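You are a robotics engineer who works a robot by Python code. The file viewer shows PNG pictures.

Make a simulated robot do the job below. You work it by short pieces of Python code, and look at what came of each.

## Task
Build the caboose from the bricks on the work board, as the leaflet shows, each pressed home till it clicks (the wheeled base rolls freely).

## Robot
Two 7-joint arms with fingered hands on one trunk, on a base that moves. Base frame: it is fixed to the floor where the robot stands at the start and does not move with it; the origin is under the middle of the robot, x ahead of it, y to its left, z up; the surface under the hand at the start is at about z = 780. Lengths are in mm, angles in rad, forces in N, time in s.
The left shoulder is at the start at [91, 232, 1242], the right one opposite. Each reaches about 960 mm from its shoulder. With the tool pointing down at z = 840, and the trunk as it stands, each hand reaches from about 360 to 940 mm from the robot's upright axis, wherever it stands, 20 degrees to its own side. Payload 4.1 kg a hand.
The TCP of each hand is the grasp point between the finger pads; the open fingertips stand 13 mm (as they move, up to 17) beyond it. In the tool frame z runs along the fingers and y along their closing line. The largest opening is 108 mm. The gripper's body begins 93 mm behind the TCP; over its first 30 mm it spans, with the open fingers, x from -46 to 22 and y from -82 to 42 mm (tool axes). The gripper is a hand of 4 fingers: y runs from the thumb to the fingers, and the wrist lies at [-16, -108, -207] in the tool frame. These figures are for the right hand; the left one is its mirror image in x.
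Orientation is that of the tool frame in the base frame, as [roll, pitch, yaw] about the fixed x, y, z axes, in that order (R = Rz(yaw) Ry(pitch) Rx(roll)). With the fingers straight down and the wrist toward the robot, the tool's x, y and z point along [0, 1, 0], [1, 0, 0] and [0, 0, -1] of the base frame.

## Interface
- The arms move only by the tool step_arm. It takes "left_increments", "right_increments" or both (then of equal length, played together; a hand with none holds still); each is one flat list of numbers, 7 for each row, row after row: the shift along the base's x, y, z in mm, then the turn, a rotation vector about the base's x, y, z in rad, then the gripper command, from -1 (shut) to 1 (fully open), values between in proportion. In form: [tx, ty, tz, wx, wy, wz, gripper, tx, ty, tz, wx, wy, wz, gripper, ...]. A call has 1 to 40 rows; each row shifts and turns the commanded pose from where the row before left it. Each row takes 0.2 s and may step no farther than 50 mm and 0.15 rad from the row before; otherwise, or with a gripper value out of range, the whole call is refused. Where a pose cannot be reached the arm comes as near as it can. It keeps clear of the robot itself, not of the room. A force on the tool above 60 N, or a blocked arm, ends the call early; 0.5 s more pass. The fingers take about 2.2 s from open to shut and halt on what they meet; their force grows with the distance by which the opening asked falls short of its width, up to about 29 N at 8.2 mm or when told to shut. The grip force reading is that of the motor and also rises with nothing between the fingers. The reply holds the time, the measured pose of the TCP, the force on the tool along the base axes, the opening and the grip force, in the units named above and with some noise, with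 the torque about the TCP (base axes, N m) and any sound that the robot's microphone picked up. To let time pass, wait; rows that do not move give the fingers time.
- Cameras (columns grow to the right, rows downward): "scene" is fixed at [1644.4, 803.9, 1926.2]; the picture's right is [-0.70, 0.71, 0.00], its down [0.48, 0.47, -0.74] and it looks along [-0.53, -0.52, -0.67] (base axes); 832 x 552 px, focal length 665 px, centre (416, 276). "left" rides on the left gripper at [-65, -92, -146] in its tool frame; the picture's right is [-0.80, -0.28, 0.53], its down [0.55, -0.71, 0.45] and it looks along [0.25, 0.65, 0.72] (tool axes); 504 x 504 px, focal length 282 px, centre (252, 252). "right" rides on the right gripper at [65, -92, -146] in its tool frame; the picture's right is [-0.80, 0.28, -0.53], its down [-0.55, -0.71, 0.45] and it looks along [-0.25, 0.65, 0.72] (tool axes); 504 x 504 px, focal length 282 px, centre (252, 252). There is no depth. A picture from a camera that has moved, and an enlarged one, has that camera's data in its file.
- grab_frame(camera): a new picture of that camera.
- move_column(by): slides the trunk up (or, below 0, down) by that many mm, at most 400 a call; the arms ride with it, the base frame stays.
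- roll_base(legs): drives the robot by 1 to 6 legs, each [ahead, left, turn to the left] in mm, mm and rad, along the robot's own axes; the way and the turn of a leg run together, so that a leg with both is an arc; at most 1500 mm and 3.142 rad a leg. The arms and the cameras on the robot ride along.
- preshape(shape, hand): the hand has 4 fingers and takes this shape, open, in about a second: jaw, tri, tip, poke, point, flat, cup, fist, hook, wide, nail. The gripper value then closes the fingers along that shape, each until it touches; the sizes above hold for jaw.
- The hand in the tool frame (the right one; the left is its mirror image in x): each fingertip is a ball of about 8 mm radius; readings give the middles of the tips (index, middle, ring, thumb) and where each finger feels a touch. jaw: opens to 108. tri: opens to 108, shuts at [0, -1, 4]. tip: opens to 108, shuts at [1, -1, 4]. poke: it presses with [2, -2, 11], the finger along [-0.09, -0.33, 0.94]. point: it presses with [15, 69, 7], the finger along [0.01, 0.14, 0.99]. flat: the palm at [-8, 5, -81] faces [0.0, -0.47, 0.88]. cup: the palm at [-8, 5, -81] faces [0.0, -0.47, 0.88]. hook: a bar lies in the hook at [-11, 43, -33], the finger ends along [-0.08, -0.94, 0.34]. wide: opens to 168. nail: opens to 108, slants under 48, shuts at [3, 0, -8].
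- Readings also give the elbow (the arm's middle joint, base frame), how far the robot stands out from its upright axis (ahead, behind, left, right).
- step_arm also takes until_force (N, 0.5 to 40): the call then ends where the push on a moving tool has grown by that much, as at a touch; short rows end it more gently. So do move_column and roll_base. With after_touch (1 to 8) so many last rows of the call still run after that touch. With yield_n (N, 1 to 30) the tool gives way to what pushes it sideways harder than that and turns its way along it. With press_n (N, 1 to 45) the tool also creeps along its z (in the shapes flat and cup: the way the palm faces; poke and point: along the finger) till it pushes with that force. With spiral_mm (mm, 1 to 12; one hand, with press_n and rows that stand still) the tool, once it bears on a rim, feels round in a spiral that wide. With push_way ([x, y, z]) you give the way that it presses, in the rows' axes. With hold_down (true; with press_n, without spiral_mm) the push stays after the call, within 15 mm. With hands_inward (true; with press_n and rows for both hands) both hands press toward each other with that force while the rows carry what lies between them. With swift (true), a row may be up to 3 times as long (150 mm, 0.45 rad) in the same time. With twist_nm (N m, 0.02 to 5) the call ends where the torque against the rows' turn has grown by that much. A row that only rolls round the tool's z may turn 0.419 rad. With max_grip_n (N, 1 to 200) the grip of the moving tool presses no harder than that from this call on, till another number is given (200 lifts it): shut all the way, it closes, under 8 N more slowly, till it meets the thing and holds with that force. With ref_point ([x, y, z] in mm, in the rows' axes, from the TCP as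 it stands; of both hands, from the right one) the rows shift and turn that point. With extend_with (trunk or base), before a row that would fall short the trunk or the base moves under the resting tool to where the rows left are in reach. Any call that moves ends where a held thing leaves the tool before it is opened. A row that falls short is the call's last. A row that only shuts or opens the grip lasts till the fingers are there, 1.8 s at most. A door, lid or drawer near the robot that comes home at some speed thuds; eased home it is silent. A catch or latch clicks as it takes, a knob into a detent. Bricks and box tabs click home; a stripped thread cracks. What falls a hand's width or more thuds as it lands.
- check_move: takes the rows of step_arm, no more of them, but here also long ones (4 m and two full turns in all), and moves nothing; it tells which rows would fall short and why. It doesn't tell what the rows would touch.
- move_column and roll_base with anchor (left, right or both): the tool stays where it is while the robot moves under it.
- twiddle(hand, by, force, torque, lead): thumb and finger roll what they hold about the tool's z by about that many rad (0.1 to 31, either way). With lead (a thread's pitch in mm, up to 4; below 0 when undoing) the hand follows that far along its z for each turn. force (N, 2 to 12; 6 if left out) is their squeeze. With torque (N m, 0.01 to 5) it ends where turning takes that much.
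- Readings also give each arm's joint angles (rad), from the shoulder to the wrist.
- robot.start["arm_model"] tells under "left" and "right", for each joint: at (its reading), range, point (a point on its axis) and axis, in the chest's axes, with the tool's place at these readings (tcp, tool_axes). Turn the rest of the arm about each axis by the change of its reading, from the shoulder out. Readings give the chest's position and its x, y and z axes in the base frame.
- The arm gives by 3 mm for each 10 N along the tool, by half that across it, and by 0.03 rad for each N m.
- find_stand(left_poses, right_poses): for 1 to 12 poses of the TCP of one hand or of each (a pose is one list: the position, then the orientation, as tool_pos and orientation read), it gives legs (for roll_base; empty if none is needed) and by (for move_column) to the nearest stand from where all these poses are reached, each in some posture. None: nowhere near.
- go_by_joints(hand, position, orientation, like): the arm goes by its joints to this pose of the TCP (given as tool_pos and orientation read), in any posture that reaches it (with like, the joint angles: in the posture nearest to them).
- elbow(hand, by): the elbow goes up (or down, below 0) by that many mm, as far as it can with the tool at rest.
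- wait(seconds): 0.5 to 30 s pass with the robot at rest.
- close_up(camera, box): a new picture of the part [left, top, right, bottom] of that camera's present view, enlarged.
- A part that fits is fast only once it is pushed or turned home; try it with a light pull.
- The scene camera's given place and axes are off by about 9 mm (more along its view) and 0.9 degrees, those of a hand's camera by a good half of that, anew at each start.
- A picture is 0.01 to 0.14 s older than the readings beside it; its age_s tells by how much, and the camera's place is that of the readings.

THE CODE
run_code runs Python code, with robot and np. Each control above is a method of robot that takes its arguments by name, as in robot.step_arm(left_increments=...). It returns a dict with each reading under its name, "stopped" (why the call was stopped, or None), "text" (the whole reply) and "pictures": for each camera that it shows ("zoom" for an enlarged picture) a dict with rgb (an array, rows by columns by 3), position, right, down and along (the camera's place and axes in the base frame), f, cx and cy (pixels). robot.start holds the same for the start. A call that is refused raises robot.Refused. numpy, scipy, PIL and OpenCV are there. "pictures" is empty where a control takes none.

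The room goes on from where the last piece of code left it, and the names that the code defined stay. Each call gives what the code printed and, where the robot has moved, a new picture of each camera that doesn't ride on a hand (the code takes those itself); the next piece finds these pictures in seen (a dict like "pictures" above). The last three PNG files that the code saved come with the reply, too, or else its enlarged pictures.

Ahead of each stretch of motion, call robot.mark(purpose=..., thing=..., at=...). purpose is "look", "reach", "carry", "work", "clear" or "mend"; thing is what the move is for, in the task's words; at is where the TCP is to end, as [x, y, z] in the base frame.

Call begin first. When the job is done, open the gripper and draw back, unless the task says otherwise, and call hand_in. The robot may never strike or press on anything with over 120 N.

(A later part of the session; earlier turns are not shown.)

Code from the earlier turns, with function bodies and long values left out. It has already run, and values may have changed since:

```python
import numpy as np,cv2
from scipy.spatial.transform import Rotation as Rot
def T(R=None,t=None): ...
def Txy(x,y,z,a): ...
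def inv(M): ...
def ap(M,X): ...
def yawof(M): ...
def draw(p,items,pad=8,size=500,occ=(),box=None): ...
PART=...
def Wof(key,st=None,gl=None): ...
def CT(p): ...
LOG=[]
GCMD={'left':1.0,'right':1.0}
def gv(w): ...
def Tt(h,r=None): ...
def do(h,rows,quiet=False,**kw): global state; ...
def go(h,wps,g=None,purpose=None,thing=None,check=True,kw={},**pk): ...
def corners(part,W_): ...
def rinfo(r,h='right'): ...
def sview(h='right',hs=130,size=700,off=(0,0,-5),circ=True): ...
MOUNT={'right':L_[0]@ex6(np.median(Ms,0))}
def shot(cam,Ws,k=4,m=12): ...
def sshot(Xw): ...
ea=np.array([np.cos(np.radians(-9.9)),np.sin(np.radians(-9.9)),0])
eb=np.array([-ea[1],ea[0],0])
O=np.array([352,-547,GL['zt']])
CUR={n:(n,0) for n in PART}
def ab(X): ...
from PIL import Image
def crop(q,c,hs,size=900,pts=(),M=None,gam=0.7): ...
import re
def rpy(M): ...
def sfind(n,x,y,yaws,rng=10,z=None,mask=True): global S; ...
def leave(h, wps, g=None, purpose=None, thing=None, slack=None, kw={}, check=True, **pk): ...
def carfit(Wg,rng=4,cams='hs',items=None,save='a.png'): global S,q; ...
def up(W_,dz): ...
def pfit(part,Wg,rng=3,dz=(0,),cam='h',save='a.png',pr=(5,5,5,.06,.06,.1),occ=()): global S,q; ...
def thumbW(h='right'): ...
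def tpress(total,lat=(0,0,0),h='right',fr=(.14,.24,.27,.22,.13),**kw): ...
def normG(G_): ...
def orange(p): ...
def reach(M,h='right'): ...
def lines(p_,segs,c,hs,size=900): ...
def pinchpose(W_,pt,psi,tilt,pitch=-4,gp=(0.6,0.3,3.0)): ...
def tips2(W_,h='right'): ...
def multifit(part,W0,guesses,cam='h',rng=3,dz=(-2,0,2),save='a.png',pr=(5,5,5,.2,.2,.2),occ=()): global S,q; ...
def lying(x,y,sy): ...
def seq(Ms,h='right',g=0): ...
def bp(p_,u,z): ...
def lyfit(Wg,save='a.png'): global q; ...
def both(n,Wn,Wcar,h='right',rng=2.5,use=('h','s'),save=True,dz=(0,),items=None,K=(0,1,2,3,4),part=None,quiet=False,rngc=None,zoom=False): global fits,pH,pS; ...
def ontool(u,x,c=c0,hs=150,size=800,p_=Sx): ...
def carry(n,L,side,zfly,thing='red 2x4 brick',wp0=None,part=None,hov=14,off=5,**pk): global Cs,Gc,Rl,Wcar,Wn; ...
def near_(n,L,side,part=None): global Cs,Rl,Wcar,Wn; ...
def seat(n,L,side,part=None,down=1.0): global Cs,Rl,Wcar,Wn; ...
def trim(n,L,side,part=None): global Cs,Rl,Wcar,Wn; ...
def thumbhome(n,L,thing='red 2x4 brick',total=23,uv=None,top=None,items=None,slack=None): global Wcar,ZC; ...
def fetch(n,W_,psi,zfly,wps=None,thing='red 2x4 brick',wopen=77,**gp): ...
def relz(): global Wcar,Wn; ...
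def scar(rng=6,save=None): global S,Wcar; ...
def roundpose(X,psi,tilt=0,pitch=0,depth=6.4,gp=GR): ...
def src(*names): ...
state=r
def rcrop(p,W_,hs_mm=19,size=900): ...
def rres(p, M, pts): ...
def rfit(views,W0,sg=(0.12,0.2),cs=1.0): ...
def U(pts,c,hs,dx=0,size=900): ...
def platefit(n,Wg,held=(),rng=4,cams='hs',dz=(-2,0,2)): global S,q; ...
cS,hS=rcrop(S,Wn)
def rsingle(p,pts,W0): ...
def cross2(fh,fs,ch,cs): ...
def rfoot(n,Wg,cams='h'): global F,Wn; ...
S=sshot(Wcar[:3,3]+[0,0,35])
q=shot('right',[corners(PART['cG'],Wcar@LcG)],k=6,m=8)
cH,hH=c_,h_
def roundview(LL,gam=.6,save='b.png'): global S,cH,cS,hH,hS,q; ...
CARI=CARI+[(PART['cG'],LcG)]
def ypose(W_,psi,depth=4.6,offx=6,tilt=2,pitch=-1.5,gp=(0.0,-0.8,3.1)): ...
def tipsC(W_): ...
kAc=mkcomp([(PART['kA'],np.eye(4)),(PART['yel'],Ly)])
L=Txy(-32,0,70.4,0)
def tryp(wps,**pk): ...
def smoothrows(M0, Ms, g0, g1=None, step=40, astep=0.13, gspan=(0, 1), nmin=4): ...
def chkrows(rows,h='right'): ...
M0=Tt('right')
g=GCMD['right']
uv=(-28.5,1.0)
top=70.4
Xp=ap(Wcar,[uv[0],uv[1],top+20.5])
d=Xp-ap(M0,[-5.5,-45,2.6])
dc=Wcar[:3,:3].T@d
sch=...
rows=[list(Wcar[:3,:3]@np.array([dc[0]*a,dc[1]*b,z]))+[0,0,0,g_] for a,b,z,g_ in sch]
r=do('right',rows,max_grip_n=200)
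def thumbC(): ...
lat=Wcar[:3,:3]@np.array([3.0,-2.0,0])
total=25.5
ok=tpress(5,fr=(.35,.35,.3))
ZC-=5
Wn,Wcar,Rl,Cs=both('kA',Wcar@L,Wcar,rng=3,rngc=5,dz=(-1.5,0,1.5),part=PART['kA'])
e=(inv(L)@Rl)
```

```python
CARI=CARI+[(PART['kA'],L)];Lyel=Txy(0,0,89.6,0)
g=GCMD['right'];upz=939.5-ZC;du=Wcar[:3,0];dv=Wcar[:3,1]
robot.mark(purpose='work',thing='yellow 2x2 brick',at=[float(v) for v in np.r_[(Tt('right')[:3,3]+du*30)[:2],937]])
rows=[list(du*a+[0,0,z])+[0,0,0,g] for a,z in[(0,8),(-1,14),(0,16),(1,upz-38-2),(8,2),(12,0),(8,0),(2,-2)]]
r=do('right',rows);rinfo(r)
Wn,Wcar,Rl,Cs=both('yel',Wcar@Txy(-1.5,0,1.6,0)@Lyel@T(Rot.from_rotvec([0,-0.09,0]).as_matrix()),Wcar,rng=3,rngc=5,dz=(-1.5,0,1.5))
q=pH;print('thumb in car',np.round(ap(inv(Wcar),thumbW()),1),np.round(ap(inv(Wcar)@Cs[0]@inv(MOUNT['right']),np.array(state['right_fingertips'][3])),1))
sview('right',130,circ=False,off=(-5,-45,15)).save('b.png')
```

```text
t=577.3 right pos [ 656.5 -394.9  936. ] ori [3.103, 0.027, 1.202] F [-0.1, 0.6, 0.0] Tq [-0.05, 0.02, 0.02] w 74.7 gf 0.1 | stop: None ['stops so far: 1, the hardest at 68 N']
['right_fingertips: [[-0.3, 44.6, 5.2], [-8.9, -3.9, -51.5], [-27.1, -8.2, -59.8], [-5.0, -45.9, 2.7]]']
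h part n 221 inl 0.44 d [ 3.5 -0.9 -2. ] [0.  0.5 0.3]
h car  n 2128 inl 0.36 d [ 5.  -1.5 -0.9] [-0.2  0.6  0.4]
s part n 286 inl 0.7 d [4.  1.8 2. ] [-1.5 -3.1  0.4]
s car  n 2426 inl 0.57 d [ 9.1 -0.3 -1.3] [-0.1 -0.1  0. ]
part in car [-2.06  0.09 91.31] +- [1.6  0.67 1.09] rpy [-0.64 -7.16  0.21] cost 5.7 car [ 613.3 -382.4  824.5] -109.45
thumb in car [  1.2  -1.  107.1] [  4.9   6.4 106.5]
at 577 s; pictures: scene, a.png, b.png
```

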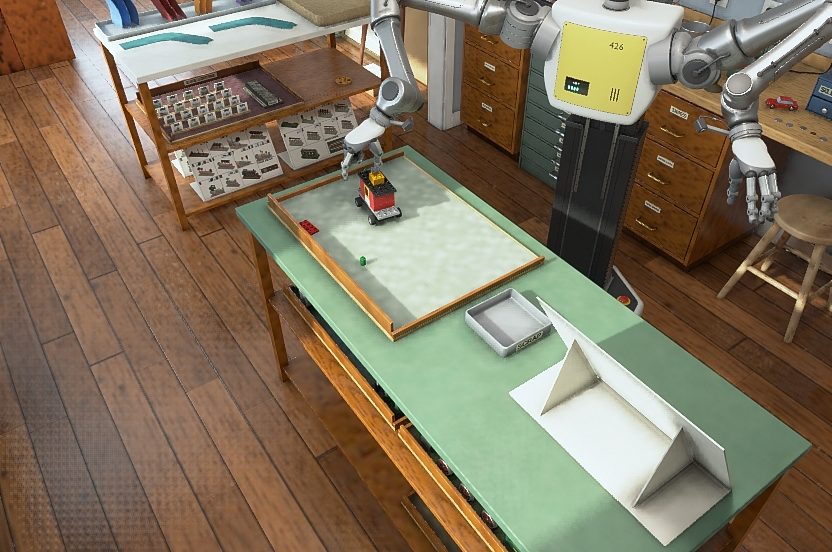

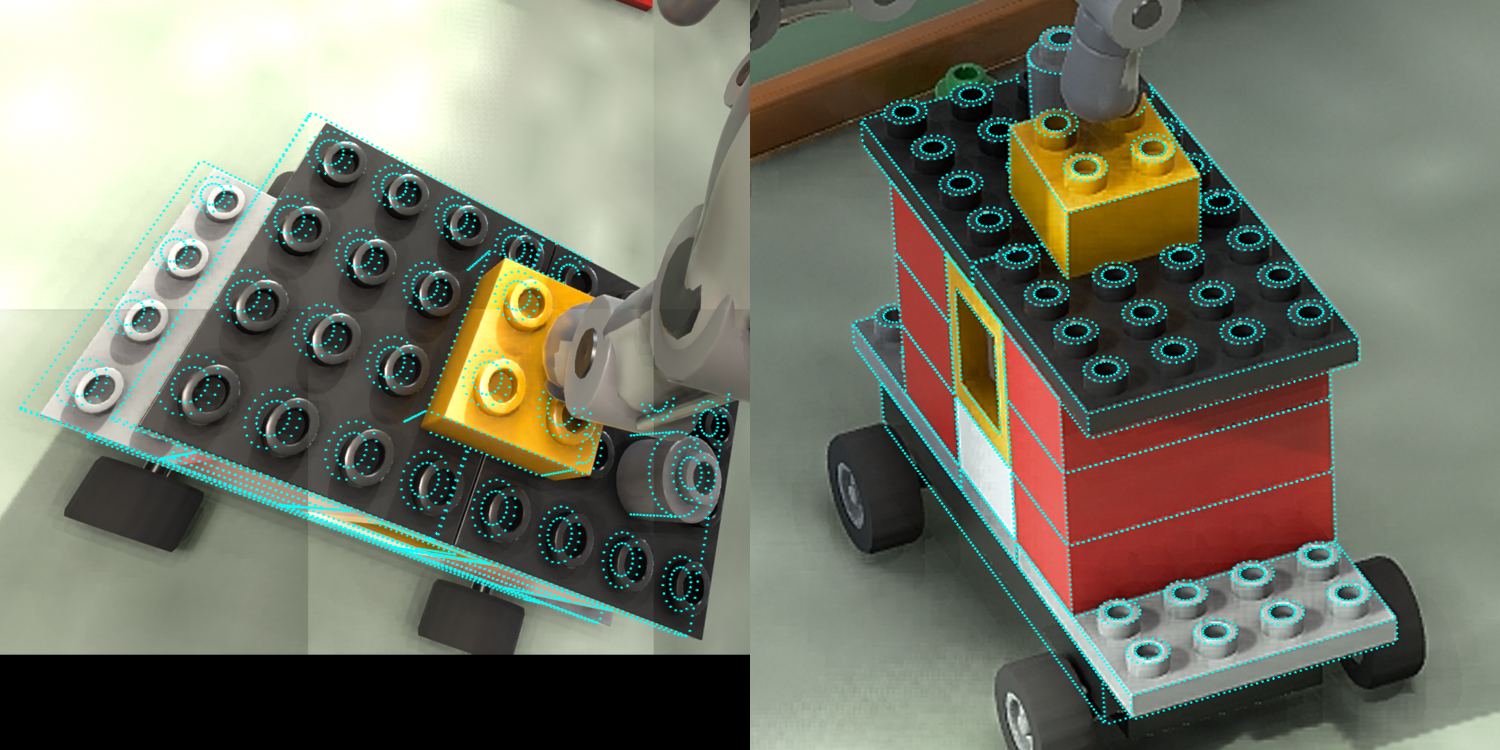

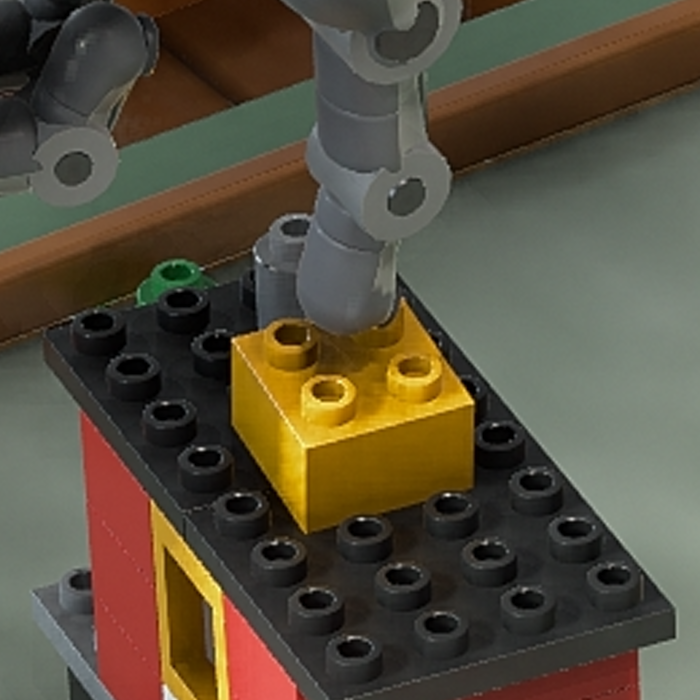

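```python
Ltilt=Txy(-2,0,1.7,0)@Lyel@T(Rot.from_rotvec([0,-0.11,0]).as_matrix())
Wcar=carfit(Wcar@Txy(3,0,0,0),items=CARI+[(PART['yel'],Ltilt)],rng=4,cams='h')
print('thumb in car',np.round(ap(inv(Wcar),thumbW()),1),np.round(thumbC(),1))
```

```text
h 2372 0.75 [ 611.4 -385.1  823. ] [  -0.05   -0.04 -109.37]
thumb in car [ -2.   -0.1 108.6] [ -2.2   1.  108.1]
at 577 s; pictures: a.png
```

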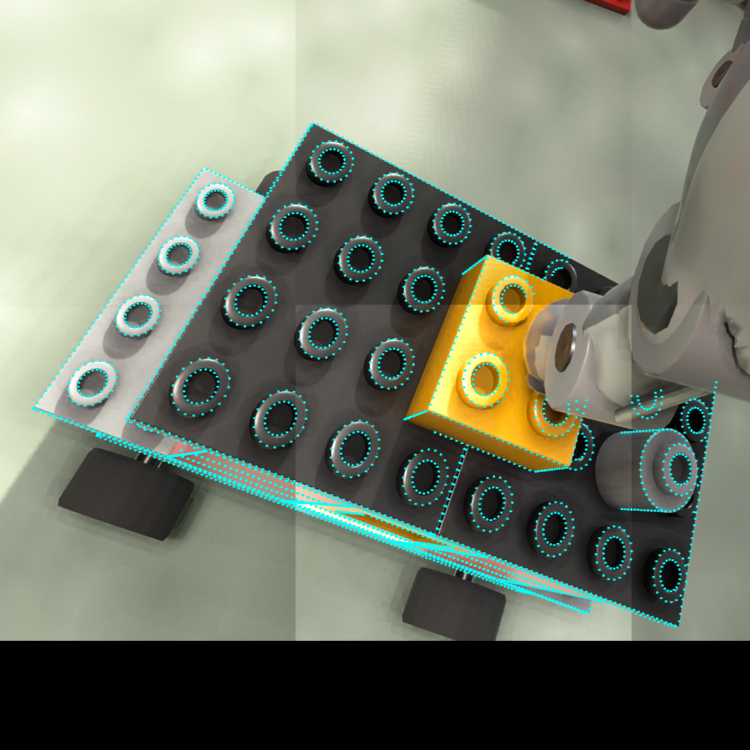

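```python
lat=Wcar[:3,:3]@np.array([5,0.3,0]);total=18.5;ZC=Tt('right')[2,3]-total
ok=tpress(total,lat,fr=(.22,.24,.22,.19,.13));print(ok)
Wn,Wcar,Rl,Cs=both('yel',Wcar@Lyel,Wcar,rng=4,rngc=5,dz=(-1.5,0,1.5))
sview('right',130,circ=False,off=(-5,-45,15)).save('b.png')
```

```text
t=579.0 right pos [ 655.5 -399.   927.9] ori [3.12, 0.027, 1.204] F [1.8, -1.6, 20.5] Tq [0.25, 0.88, 0.0] w 74.6 gf 0.0 | stop: None ['heard: click', 'stops so far: 1, the hardest at 68 N']
['right_fingertips: [[-0.3, 44.6, 5.2], [-8.9, -3.9, -51.5], [-27.1, -8.2, -59.8], [-4.8, -44.6, 3.2]]', 'right_touch: [-, -, -, [-4.9, -45.9, 8.9]]']
   thumb in car [  2.1   1.6 100.8]
True
h part n 264 inl 0.91 d [-2.8 -0.3  3.2] [ 0.1 -0.4 -0.1]
h car  n 2155 inl 0.72 d [-2.8 -0.4  3. ] [-0.   0.1 -0. ]
s part n 282 inl 0.64 d [-1.3  0.1 -0.8] [-0.7 -1.   0.4]
s car  n 2428 inl 0.58 d [-2.3  0.5 -0.3] [ 0.  -0.1 -0. ]
part in car [-0.1   0.07 89.89] +- [0.26 0.18 0.29] rpy [-0.16 -0.45  0.07] cost 4.8 car [ 612.3 -382.7  823.1] -109.39
at 579 s; pictures: scene, a.png, b.png
```

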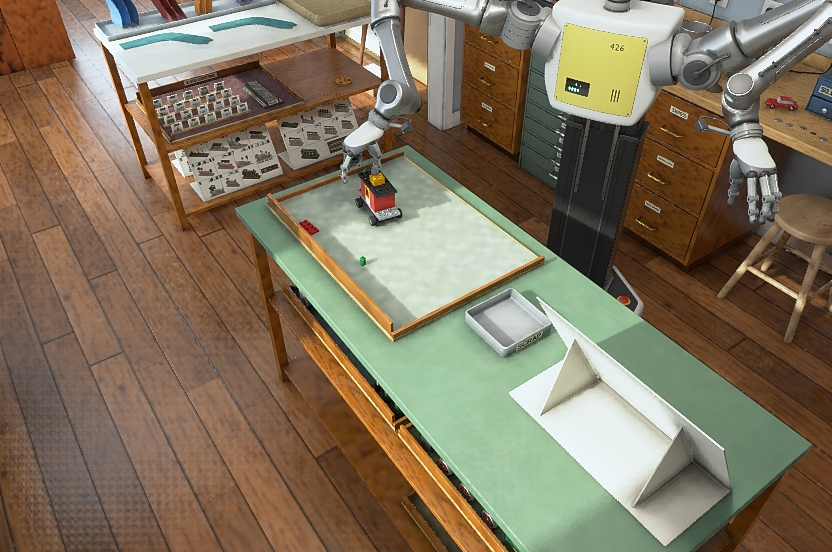

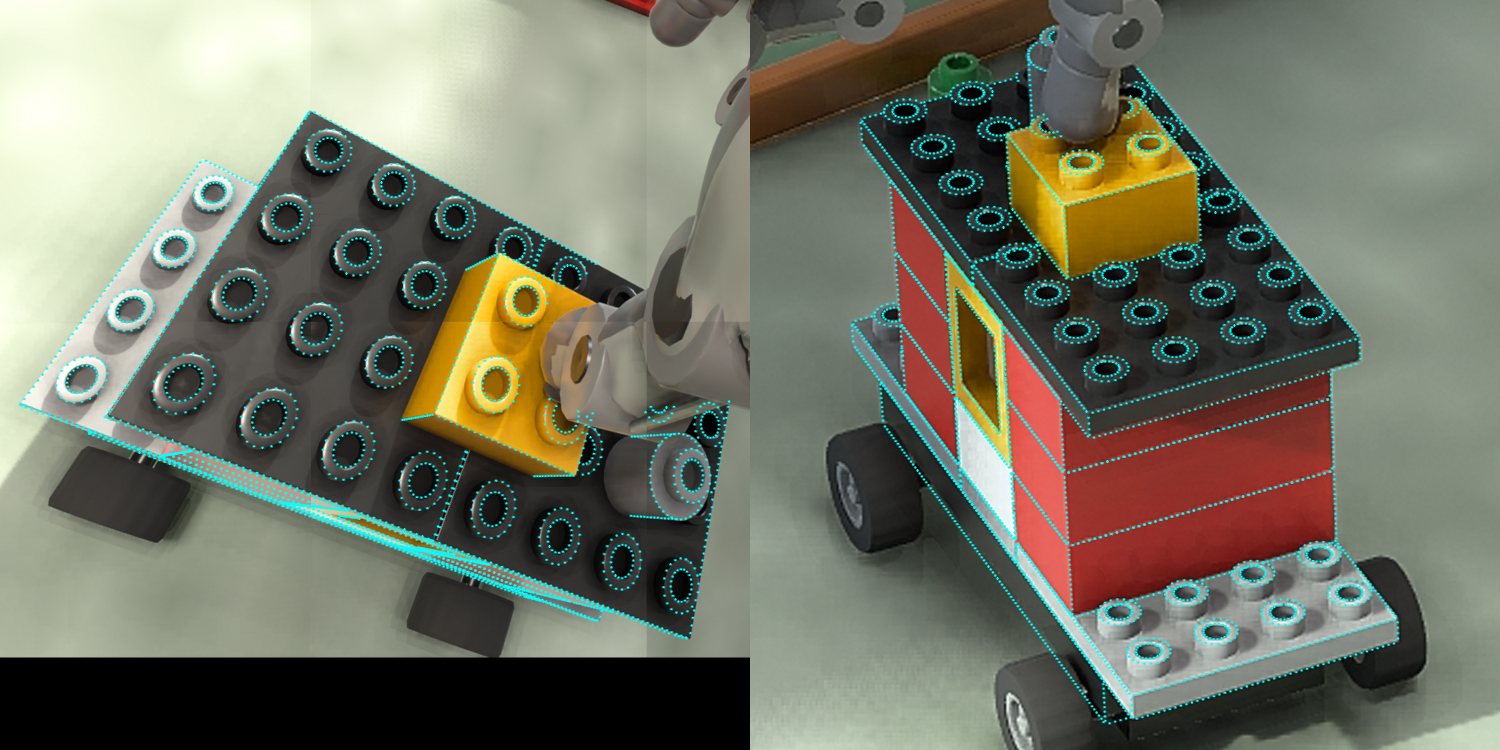

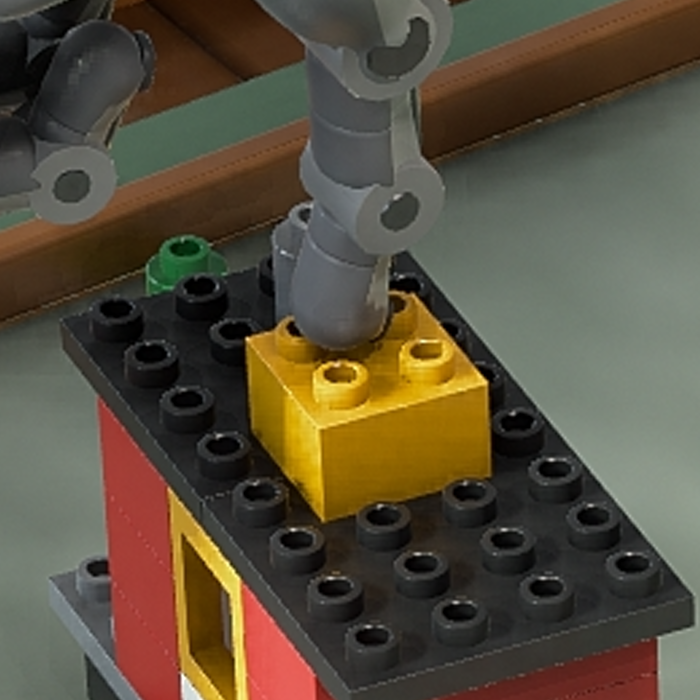

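```python
CARI=CARI+[(PART['yel'],Lyel)]
last=None
for i,(h,rows,kw,t) in enumerate(LOG):
    sh=re.search(h+r'_shape: (\w+)',t).group(1);tm=re.search(r'time: ([\d.]+)',t).group(1)
    if sh!=last or sh=='nail':
        print(i,tm,h,sh,kw,re.search(h+r'_tool_pos: (.*)',t).group(1),re.search(h+r'_grip_width: (.*)',t).group(1),re.search(h+r'_grip_force: (.*)',t).group(1),re.search(h+r'_wrist_force: (.*)',t).group(1),re.search(h+r'_fingertips: (.*)',t).group(1) if sh=='nail' else '',len(rows))
    last=sh
```

```text
0 10.3 right tri {} [596.8, -502.6, 815.9] 77.4 0.1 [-0.3, 0.0, -0.3]  4
9 30.6 right nail {} [567.1, -448.7, 815.3] 71.5 6.8 [0.2, -0.6, 0.4] [[0.2, 42.8, 4.3], [-10.4, -3.6, -50.2], [-27.5, -8.5, -59.2], [-4.6, -44.1, 2.1]] 4
10 31.7 right nail {} [571.0, -446.6, 805.4] 70.1 0.0 [0.6, 0.7, -0.9] [[-0.3, 43.2, 2.4], [-10.0, -4.0, -51.4], [-27.5, -8.5, -59.2], [-3.7, -42.3, 2.4]] 5
11 32.8 right nail {} [570.6, -446.5, 805.0] 70.1 0.0 [-0.7, 0.4, 0.4] [[-0.3, 43.2, 2.4], [-10.0, -4.0, -51.4], [-27.5, -8.5, -59.2], [-3.7, -42.3, 2.4]] 5
12 33.9 right nail {} [569.5, -447.2, 803.6] 70.1 0.0 [-0.1, 1.4, 6.4] [[-0.3, 43.2, 2.4], [-10.0, -4.0, -51.4], [-27.5, -8.5, -59.2], [-3.7, -42.3, 2.4]] 5
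13 35.0 right nail {} [570.6, -448.4, 804.1] 70.1 0.1 [-1.8, -1.0, 9.0] [[-0.3, 43.2, 2.4], [-10.0, -4.0, -51.4], [-27.5, -8.5, -59.2], [-5.1, -42.3, 2.2]] 5
14 36.9 right nail {'max_grip_n': 8} [570.1, -447.4, 802.6] 58.2 6.0 [2.0, 0.0, 4.0] [[1.3, 30.1, -3.5], [-10.0, -3.9, -55.7], [-27.6, -8.0, -63.1], [-2.2, -29.9, -4.7]] 6
15 37.8 right nail {} [569.0, -447.2, 809.7] 67.7 0.0 [-0.2, 0.7, 0.0] [[0.2, 43.5, 4.4], [-10.1, -3.9, -51.0], [-26.9, -7.8, -59.9], [-5.8, -45.4, 1.7]] 2
16 41.4 right tip {'max_grip_n': 200} [569.8, -446.1, 805.3] 69.4 0.1 [0.2, -0.4, 6.4]  8
23 77.2 right tri {'max_grip_n': 200} [582.1, -474.9, 831.3] 52.3 0.0 [0.6, -0.2, 0.1]  8
25 82.9 right tip {} [594.9, -480.9, 811.8] 68.1 0.2 [0.4, 0.5, -0.1]  5
35 105.7 right tri {} [634.6, -356.8, 812.7] 77.7 0.0 [-0.2, 0.1, 0.3]  5
75 200.5 right nail {} [730.7, -505.0, 821.4] 41.7 0.0 [0.1, -1.1, -0.3] [[0.4, 26.9, -8.2], [-9.4, -4.4, -50.7], [-26.8, -8.0, -60.8], [-0.8, -29.0, -9.3]] 10
76 201.6 right nail {} [724.4, -503.6, 797.7] 41.7 0.1 [-0.7, 0.7, 0.4] [[0.4, 26.9, -8.2], [-9.4, -4.4, -50.7], [-26.8, -8.0, -60.8], [-0.8, -29.0, -9.3]] 3
77 202.4 right nail {'press_n': 3} [725.1, -504.1, 794.2] 41.7 0.0 [0.0, -0.7, 0.0] [[0.4, 26.9, -8.2], [-9.4, -4.4, -50.7], [-26.8, -8.0, -60.8], [-0.8, -29.0, -9.3]] 3
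78 203.7 right nail {'press_n': 3, 'max_grip_n': 5} [725.9, -505.9, 793.5] 26.9 0.1 [0.3, -1.8, 6.7] [[1.7, 21.5, -7.8], [-8.9, -3.9, -51.8], [-26.8, -8.0, -60.8], [-0.9, -20.0, -9.3]] 3
79 204.6 right nail {'press_n': 3, 'max_grip_n': 5} [726.5, -505.7, 794.3] 19.3 5.1 [0.9, 0.2, 4.4] [[2.0, 16.1, -8.0], [-8.7, -3.9, -56.7], [-26.9, -6.7, -65.2], [0.9, -15.3, -9.6]] 2
80 205.9 right nail {} [725.1, -505.2, 813.5] 0.8 4.3 [-0.3, 0.6, 0.1] [[2.6, 9.7, -7.0], [-9.1, -4.0, -50.3], [-27.4, -8.0, -60.2], [2.0, -8.0, -7.6]] 3
81 207.4 right nail {'until_force': 3} [725.8, -504.9, 800.0] 0.2 5.3 [0.2, 0.1, 6.0] [[4.1, 6.2, -8.7], [-9.1, -1.6, -61.1], [-27.0, -4.4, -68.7], [3.0, -6.1, -9.9]] 5
82 208.6 right nail {'max_grip_n': 200} [725.4, -504.9, 799.8] 33.9 0.1 [0.6, 0.1, 0.6] [[1.1, 23.6, -8.1], [-10.4, -3.9, -51.0], [-26.5, -6.0, -59.8], [-1.6, -25.5, -9.0]] 2
83 209.5 right nail {} [725.4, -501.1, 796.7] 33.5 0.0 [0.3, 0.3, 0.6] [[1.1, 23.6, -8.1], [-10.4, -3.9, -51.0], [-26.5, -6.0, -59.8], [-0.8, -24.8, -8.7]] 2
84 210.8 right nail {'max_grip_n': 2.5} [725.3, -503.4, 795.5] 20.6 2.2 [-0.2, -0.5, 0.8] [[1.9, 16.8, -7.9], [-9.4, -4.3, -55.5], [-26.5, -7.0, -64.8], [1.0, -17.3, -9.9]] 2
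85 211.9 right nail {} [726.7, -503.5, 806.1] 20.3 0.0 [-0.9, -0.4, 0.3] [[1.9, 17.7, -8.3], [-9.3, -3.4, -51.4], [-27.5, -8.4, -60.0], [-0.1, -19.3, -8.6]] 3
86 212.8 right nail {'max_grip_n': 200} [708.9, -506.0, 840.1] 20.5 0.1 [0.2, -0.3, 0.0] [[1.9, 17.7, -8.3], [-9.3, -3.4, -51.4], [-27.5, -8.4, -60.0], [-0.1, -19.3, -8.6]] 2
87 216.1 right tri {} [709.0, -505.7, 819.0] 12.6 0.1 [1.2, -1.0, -0.6]  5
176 387.6 right tip {} [819.7, -397.1, 856.4] 29.6 0.0 [-0.2, -0.3, -0.5]  11
196 434.5 right tri {} [672.3, -99.4, 824.2] 78.6 0.1 [-0.7, -0.3, -0.8]  4
234 516.0 right tip {} [751.9, -406.1, 809.3] 32.0 0.0 [-0.1, 0.6, -0.2]  8
at 579 s; pictures: none, as the robot has not moved
```

```python
WcA=Wof(CUR['cA']);WcB=Wof(CUR['cB']);Wrp=Wof(CUR['rp'])
print(ea,eb,O,[np.round(ab(W_[:3,3])) for W_ in(WcA,WcB,Wrp)],np.round(Wrp[:3,3],1),np.degrees(yawof(Wrp)))
yc=np.degrees(yawof(Wcar));yr=np.degrees(yawof(Wrp))
def chain(psi_rp,lean,stud,psiB=None,psiC=25.6,leanA=40,psiA=25.6,psiD=25.6,n=99):
    psiB=psi_rp if psiB is None else psiB
    A=roundpose(WcB[:3,3],psiB,lean);B=roundpose(ap(Wrp,[stud[0],stud[1],19.2]),psi_rp,lean)
    C=roundpose(ap(Wcar,[stud[0],stud[1],96+19.2]),psi_rp+yc-yr,lean);D=roundpose(ap(Wcar,[72,24,25.6]),psiC,lean)
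    E=roundpose(WcA[:3,3],psiA,leanA);F_=roundpose(ap(Wcar,[-72,-24,25.6]),psiD,leanA)
    Ms=[up(Tt('right'),20),up(A,50),A,up(A,50),up(B,50),B,up(B,60),up(C,20),C,up(C,25),up(D,110),D,up(D,30),up(E,50),E,up(E,50),up(F_,40),F_]
    return Ms[:n]
for a in[(-49.6,-20,(-8,-8)),(-49.6,-15,(-8,-8)),(40.4,0,(8,-8)),(40.4,10,(8,-8))]:
    Ms=chain(*a)
    print(a,seq(Ms[:9]));
    try:print('    ',seq(Ms))
    except Exception as e:print('   ',str(e)[:200])
print(np.round(ap(Wrp,[-8,-8,0]),1),np.round(ap(Wrp,[8,-8,0]),1))
```

```text
[ 0.99 -0.17  0.  ] [0.17 0.99 0.  ] [ 352.   -547.    791.24] [array([157.,  25.]), array([389., 377.]), array([432., 157.])] [ 805.  -466.3  797.8] -94.57891272153539
(-49.6, -20, (-8, -8)) every row is in reach
     every row is in reach
(-49.6, -15, (-8, -8)) every row is in reach
     every row is in reach
(40.4, 0, (8, -8)) every row is in reach
     every row is in reach
(40.4, 10, (8, -8)) every row is in reach
     every row is in reach
[ 797.7 -457.7  797.8] [ 796.4 -473.6  797.8]
at 579 s; pictures: scene
```

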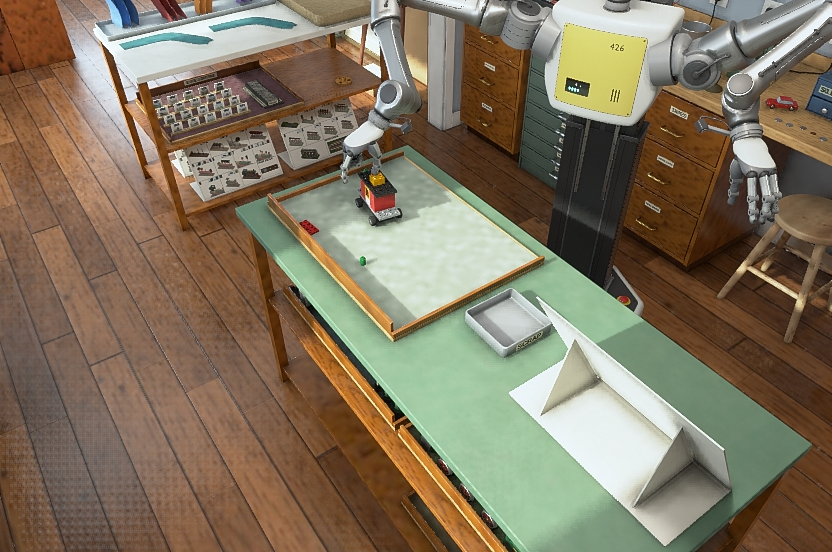

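```python
GP=(0.6,-0.2,3.1);LEAN=-19
Mg=roundpose(WcB[:3,3],-45,LEAN,pitch=-0.5,depth=6.0,gp=GP);Mh=up(Mg,24);P0=Tt('right')[:3,3]
r=leave('right',[[P0[0],P0[1],952],[745,-305,940],Mh[:3,3]+[-4,-4,40],Mh],gv(36),'reach','green round brick',slack=P0[2]-ZC,rad=25,rspan=(0.15,0.85),gspan=(0.2,0.9));print(r['right_joint angles']);rinfo(r)
W1=pfit(PART['cB'],WcB,rng=5,dz=(0,),pr=(5,5,.5,.002,.002,.002))
print('by camera',tipsC(W1))
scar(save='c.png');sview('right',160,off=(0,0,0)).save('b.png')
```

```text
t=581.4 right pos [ 797.6 -246.7  831.8] ori [3.117, -0.331, 0.788] F [0.6, 0.2, 0.1] Tq [0.05, -0.01, 0.01] w 34.8 gf 0.0 | stop: None ['stops so far: 1, the hardest at 68 N']
   err [-1.72 -3.1   0.43] [-10.67  -9.88  -5.4 ] rows 9
[1.25, 1.07, -1.874, 1.721, 0.553, -1.079, 2.639]
['right_fingertips: [[0.9, 20.1, 3.3], [-9.0, -4.8, -52.6], [-27.8, -7.8, -61.7], [-0.9, -21.8, 1.9]]']
fit 55 0.89 [ 799.9 -242.5  810.6] [-0.    0.01  9.88] tips [[10.1, -19.2, 18.8], [-15.6, 14.0, 18.6]]
by camera [[10.6, -18.6, 19.8], [-15.1, 14.6, 19.6]]
car 1338 0.55 [ 612.1 -384.2  822.7] [  -0.08   -0.11 -109.33]
at 581 s; pictures: scene, a.png, c.png, b.png
```

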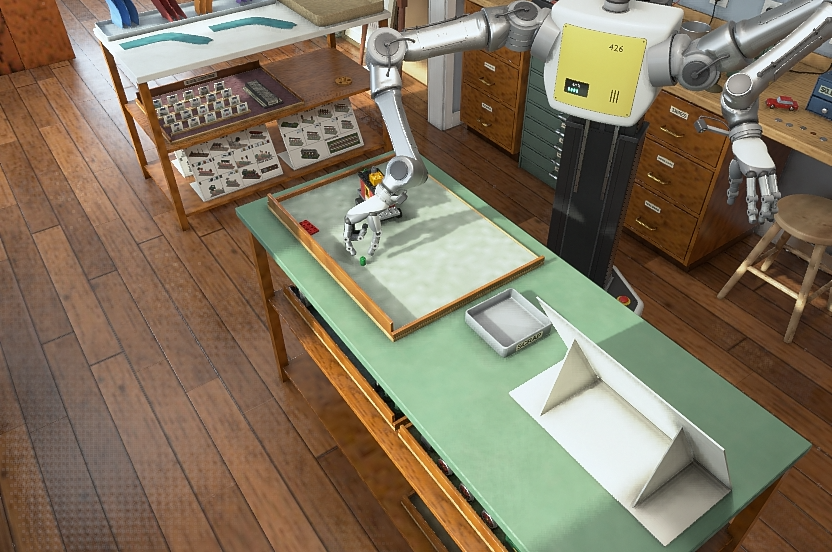

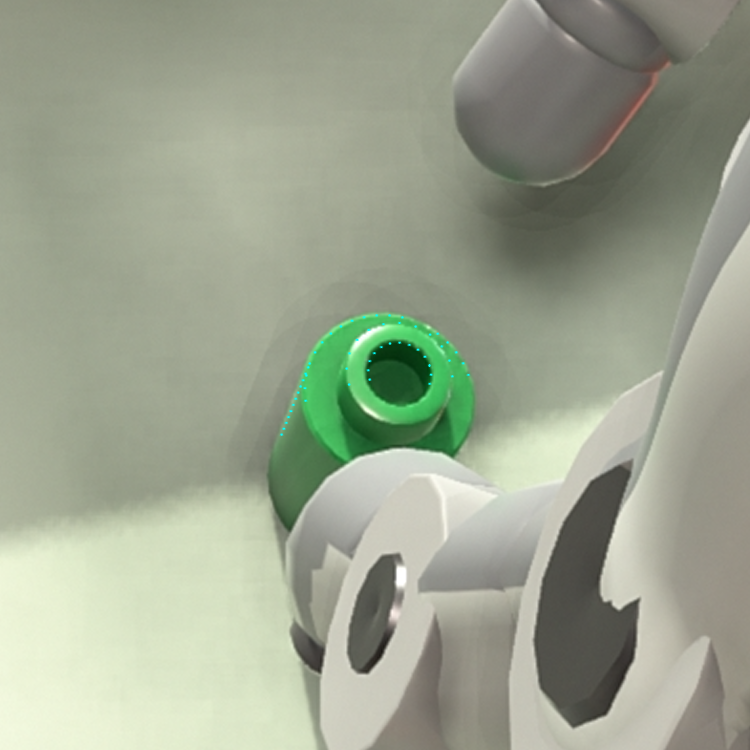

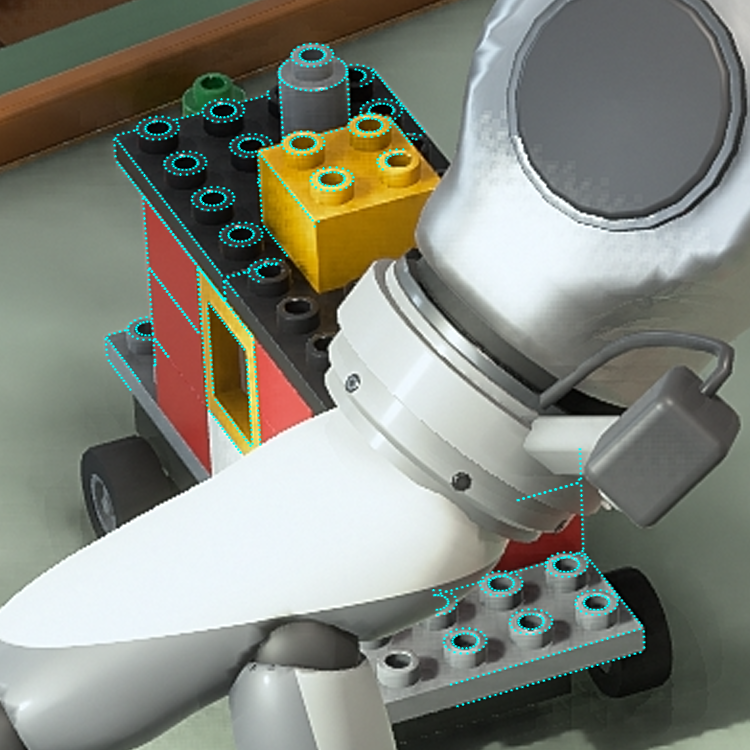

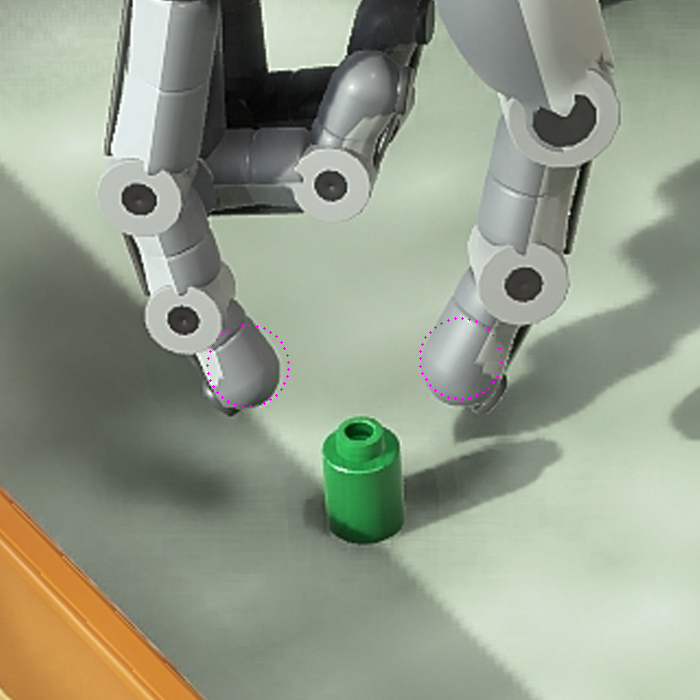

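```python
Wn=Txy(800.0,-242.5,810.6,0)
Mg=roundpose(Wn[:3,3],-45,LEAN,pitch=-0.5,depth=5.6,gp=GP)
r=go('right',[Mg],gv(33),'reach','green round brick',nmin=4);rinfo(r)
W1=pfit(PART['cB'],Wn,rng=4,dz=(0,),pr=(5,5,.5,.002,.002,.002))
print('by camera',tipsC(W1),'in tool',np.round((inv(q['tool'])@W1)[:3,3],2),'target',np.round((inv(Mg)@Wn)[:3,3],2))
sview('right',100,off=(0,0,0)).save('b.png')
```

```text
t=582.5 right pos [ 799.4 -242.6  806.1] ori [3.128, -0.328, 0.796] F [0.9, -0.1, 0.4] Tq [-0.01, 0.02, 0.0] w 34.1 gf 0.0 | stop: None ['stops so far: 1, the hardest at 68 N']
   err [ 0.39  1.14 -1.64] [-5.46 -0.41  6.18] rows 4
['right_fingertips: [[-0.2, 24.3, 3.8], [-8.9, -4.2, -50.9], [-26.9, -7.2, -60.2], [-2.2, -25.9, 1.6]]']
fit 99 0.82 [ 798.3 -242.2  810.6] [-0.01  0.01 -0.  ] tips [[19.2, -16.7, -7.9], [-18.4, 16.7, -7.1]]
by camera [[19.3, -17.6, -7.8], [-18.3, 15.9, -7.0]] in tool [ 1.45 -1.68 -4.24] target [ 2.42 -0.15 -2.19]
at 583 s; pictures: scene, a.png, b.png
```

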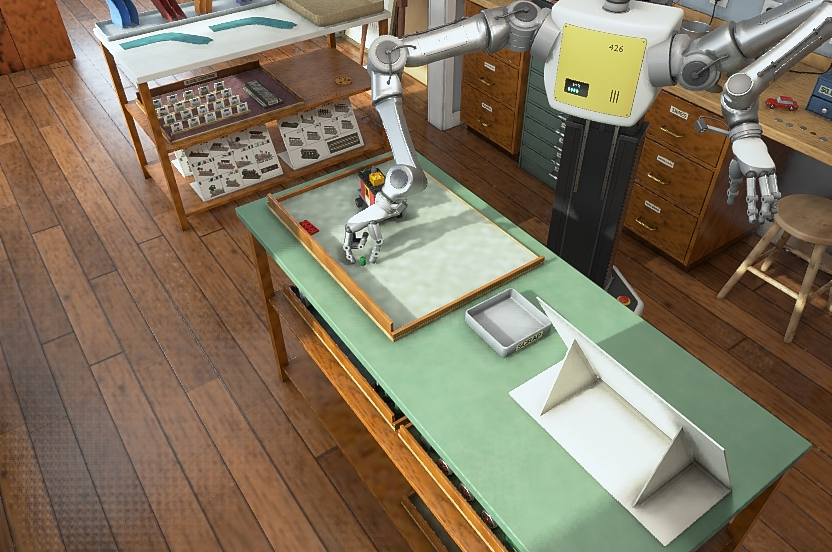

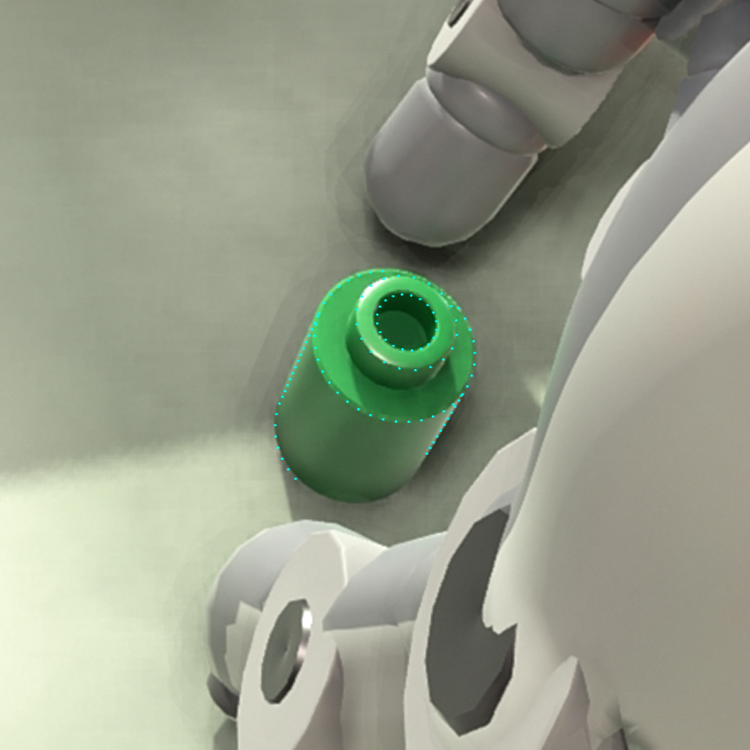

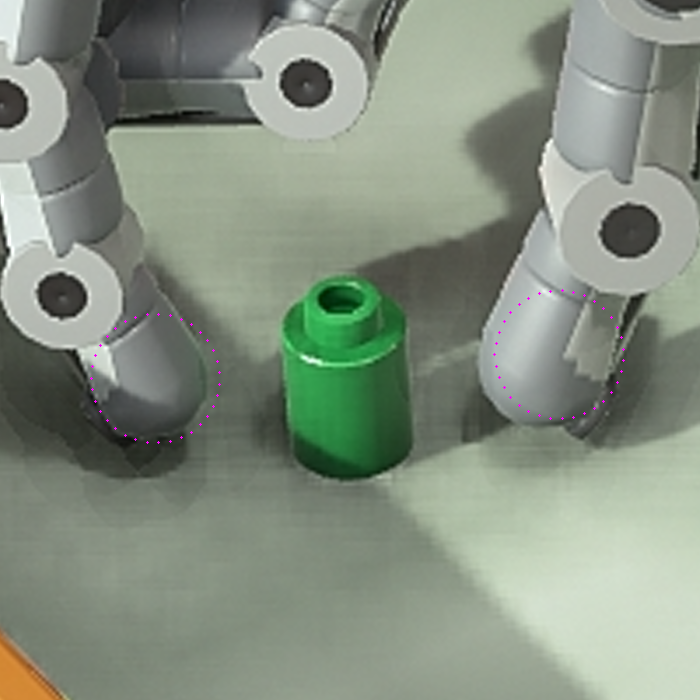

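```python
sh=np.array([-0.9,-1.1,-2.0]);G_=inv(q['tool']@T(None,sh))@W1
robot.mark(purpose='carry',thing='green round brick',at=[float(v) for v in Tt('right')[:3,3]+[0,0,14]])
d=Tt('right')[:3,:3]@sh;g=gv(6.5)
r=do('right',[list(d)+[0,0,0,gv(27)],[0,0,0,0,0,0,g],[0,0,0,0,0,0,g],[0,0,0,0,0,0,g],[0,0,3,0,0,0,g],[0,0,9,0,0,0,g]],max_grip_n=14);rinfo(r)
def rviews(W_,gam=.6):
    global q,S,cH,hH,cS,hS
    q=shot('right',[corners(PART['cG'],W_)],k=6,m=10);S=sshot(W_[:3,3]);cH,hH=rcrop(q,W_);cS,hS=rcrop(S,W_)
    o=Image.new('RGB',(1800,900));o.paste(crop(q,cH,hH,gam=gam),(0,0));o.paste(crop(S,cS,hS,gam=gam),(900,0));o.save('a.png')
Wn=Tt('right')@G_;rviews(Wn)
```

```text
t=585.2 right pos [ 798.8 -243.1  822.2] ori [3.128, -0.33, 0.796] F [-1.0, -0.9, 0.0] Tq [0.03, 0.01, -0.01] w 13.2 gf 14.3 | stop: None ['stops so far: 1, the hardest at 68 N']
['right_fingertips: [[1.3, 13.0, 3.5], [-8.2, -1.7, -62.8], [-27.1, -5.0, -71.3], [0.1, -12.9, 2.0]]', 'right_touch: [[0.8, 8.0, 4.1], -, -, [0.7, -6.7, 3.4]]']
at 585 s; pictures: scene, a.png
```

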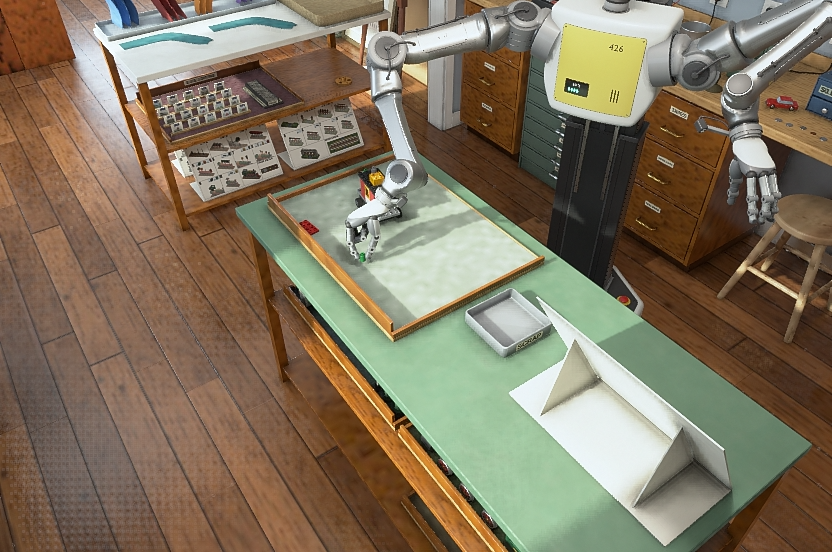

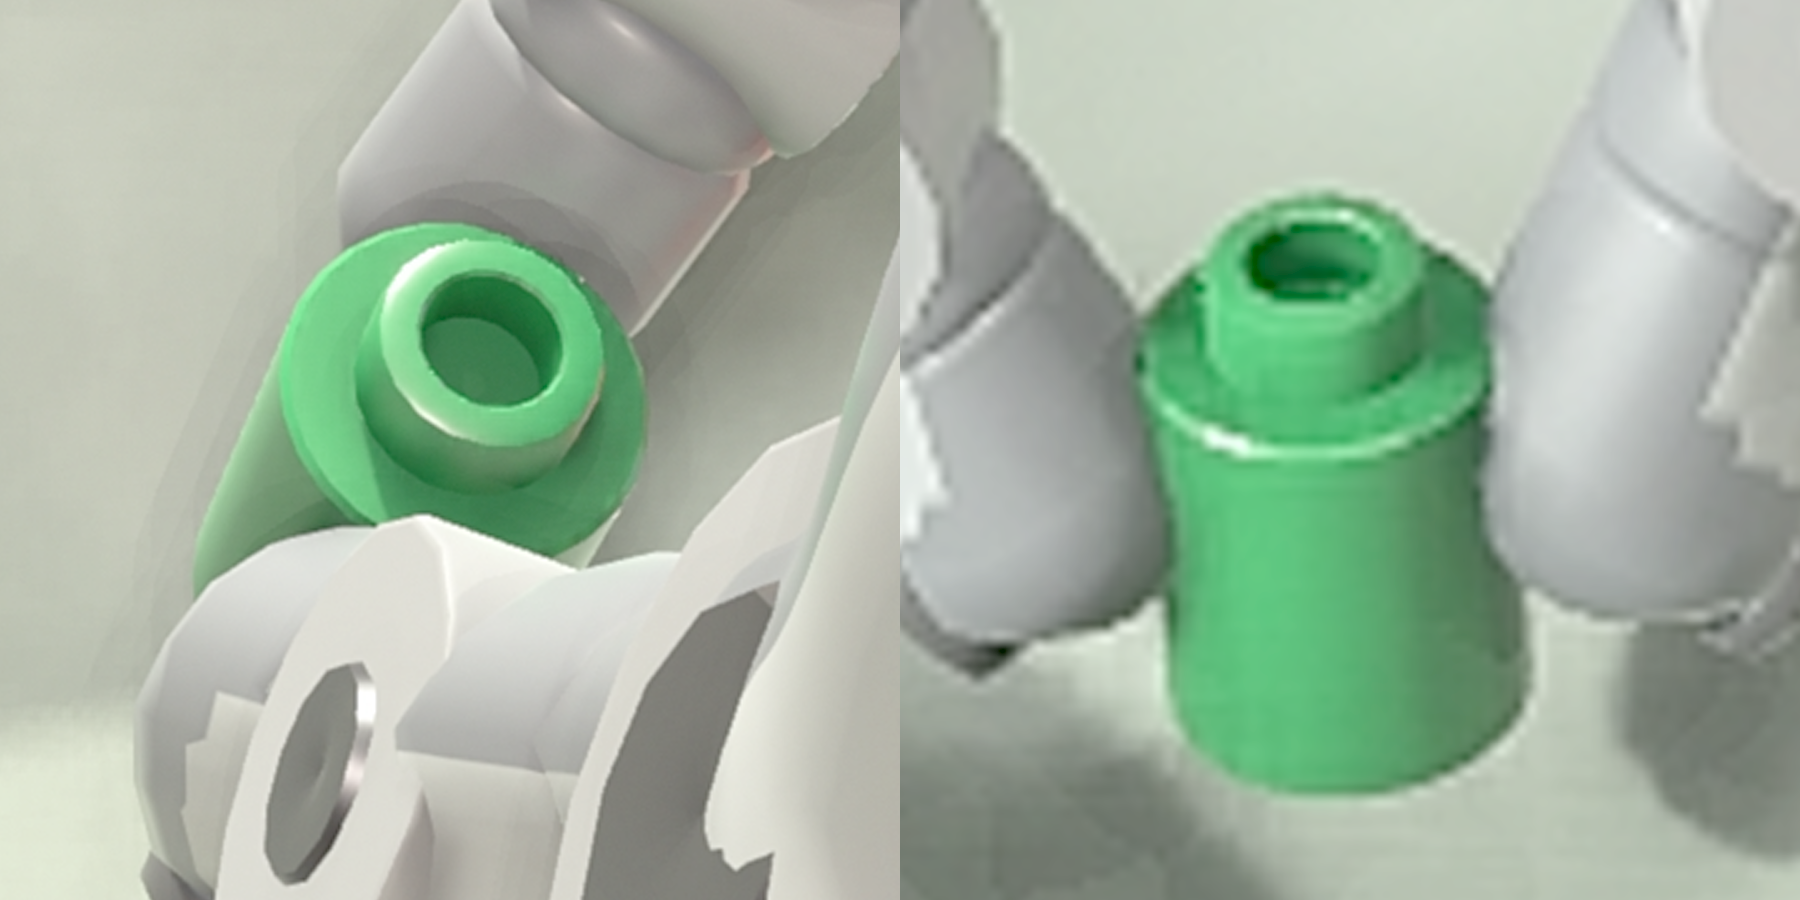

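```python
pH_=U(dict(hole=[(419,325),(440,283),(475,270),(535,292),(563,348),(545,392),(500,407),(445,382)],stop=[(380,315),(415,258),(465,239),(603,345),(575,415),(505,447),(425,415)],sbase=[(356,365),(395,455),(475,492),(545,475)],rim=[(279,355),(300,295),(355,242),(425,223),(305,450),(378,522),(648,410),(625,500),(560,553)],sil=[(215,510),(245,435),(275,362)],bot=[(194,580),(198,555)]),cH,hH)
pS_=U(dict(hole=[(1247,265),(1315,224),(1383,260),(1315,302)],rim=[(1140,355),(1300,463),(1430,440),(1200,435)],stop=[(1310,193),(1203,275),(1423,260)],sil=[(1168,620),(1528,630)],bot=[(1180,722),(1250,780),(1340,797),(1440,775),(1505,722),(1533,665)]),cS,hS,900)
Wr=rfit([(q,pH_)],Wn);Wr2=rfit([(q,pH_),(S,pS_)],Wn)
for W_ in(Wr,Wr2):print(np.round(W_[:3,2],3),tipsC(W_))
Mrc=inv(CT(q))@Wr2;Gr=inv(q['tool'])@Wr2
q['mask']=None;S['mask']=None
o=Image.new('RGB',(1500,750));o.paste(draw(q,[(PART['cG'],inv(CT(q))@Wr2)],pad=20,size=750),(0,0));o.paste(draw(S,[(PART['cG'],inv(CT(S))@Wr2)],pad=20,size=750),(750,0));o.save('a.png')
Wrp2=sfind('rp',Wrp[0,3],Wrp[1,3],[yr],rng=4,mask=False)
```

```text
round [ 799.62 -241.07  823.78] [0.03 0.36 0.05] sd [0.33 0.4  0.87 0.53 0.77] scene off [0. 0. 0.] rms 1.28
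round [ 799.59 -241.02  823.89] [-0.15  0.47  0.05] sd [0.26 0.31 0.68 0.36 0.4 ] scene off [ 0.2 -1.4  0.2] rms 1.25
[ 0.01 -0.    1.  ] [[9.8, -8.5, -4.9], [-9.8, 8.6, -4.4]]
[0.01 0.   1.  ] [[9.8, -8.5, -5.0], [-9.7, 8.6, -4.5]]
rp scene [ 805.  -466.4  797.8] -94.5 ab [432.4 157.3] inl 0.72 [np.float64(2.4)]
at 585 s; pictures: a.png, b.png
```

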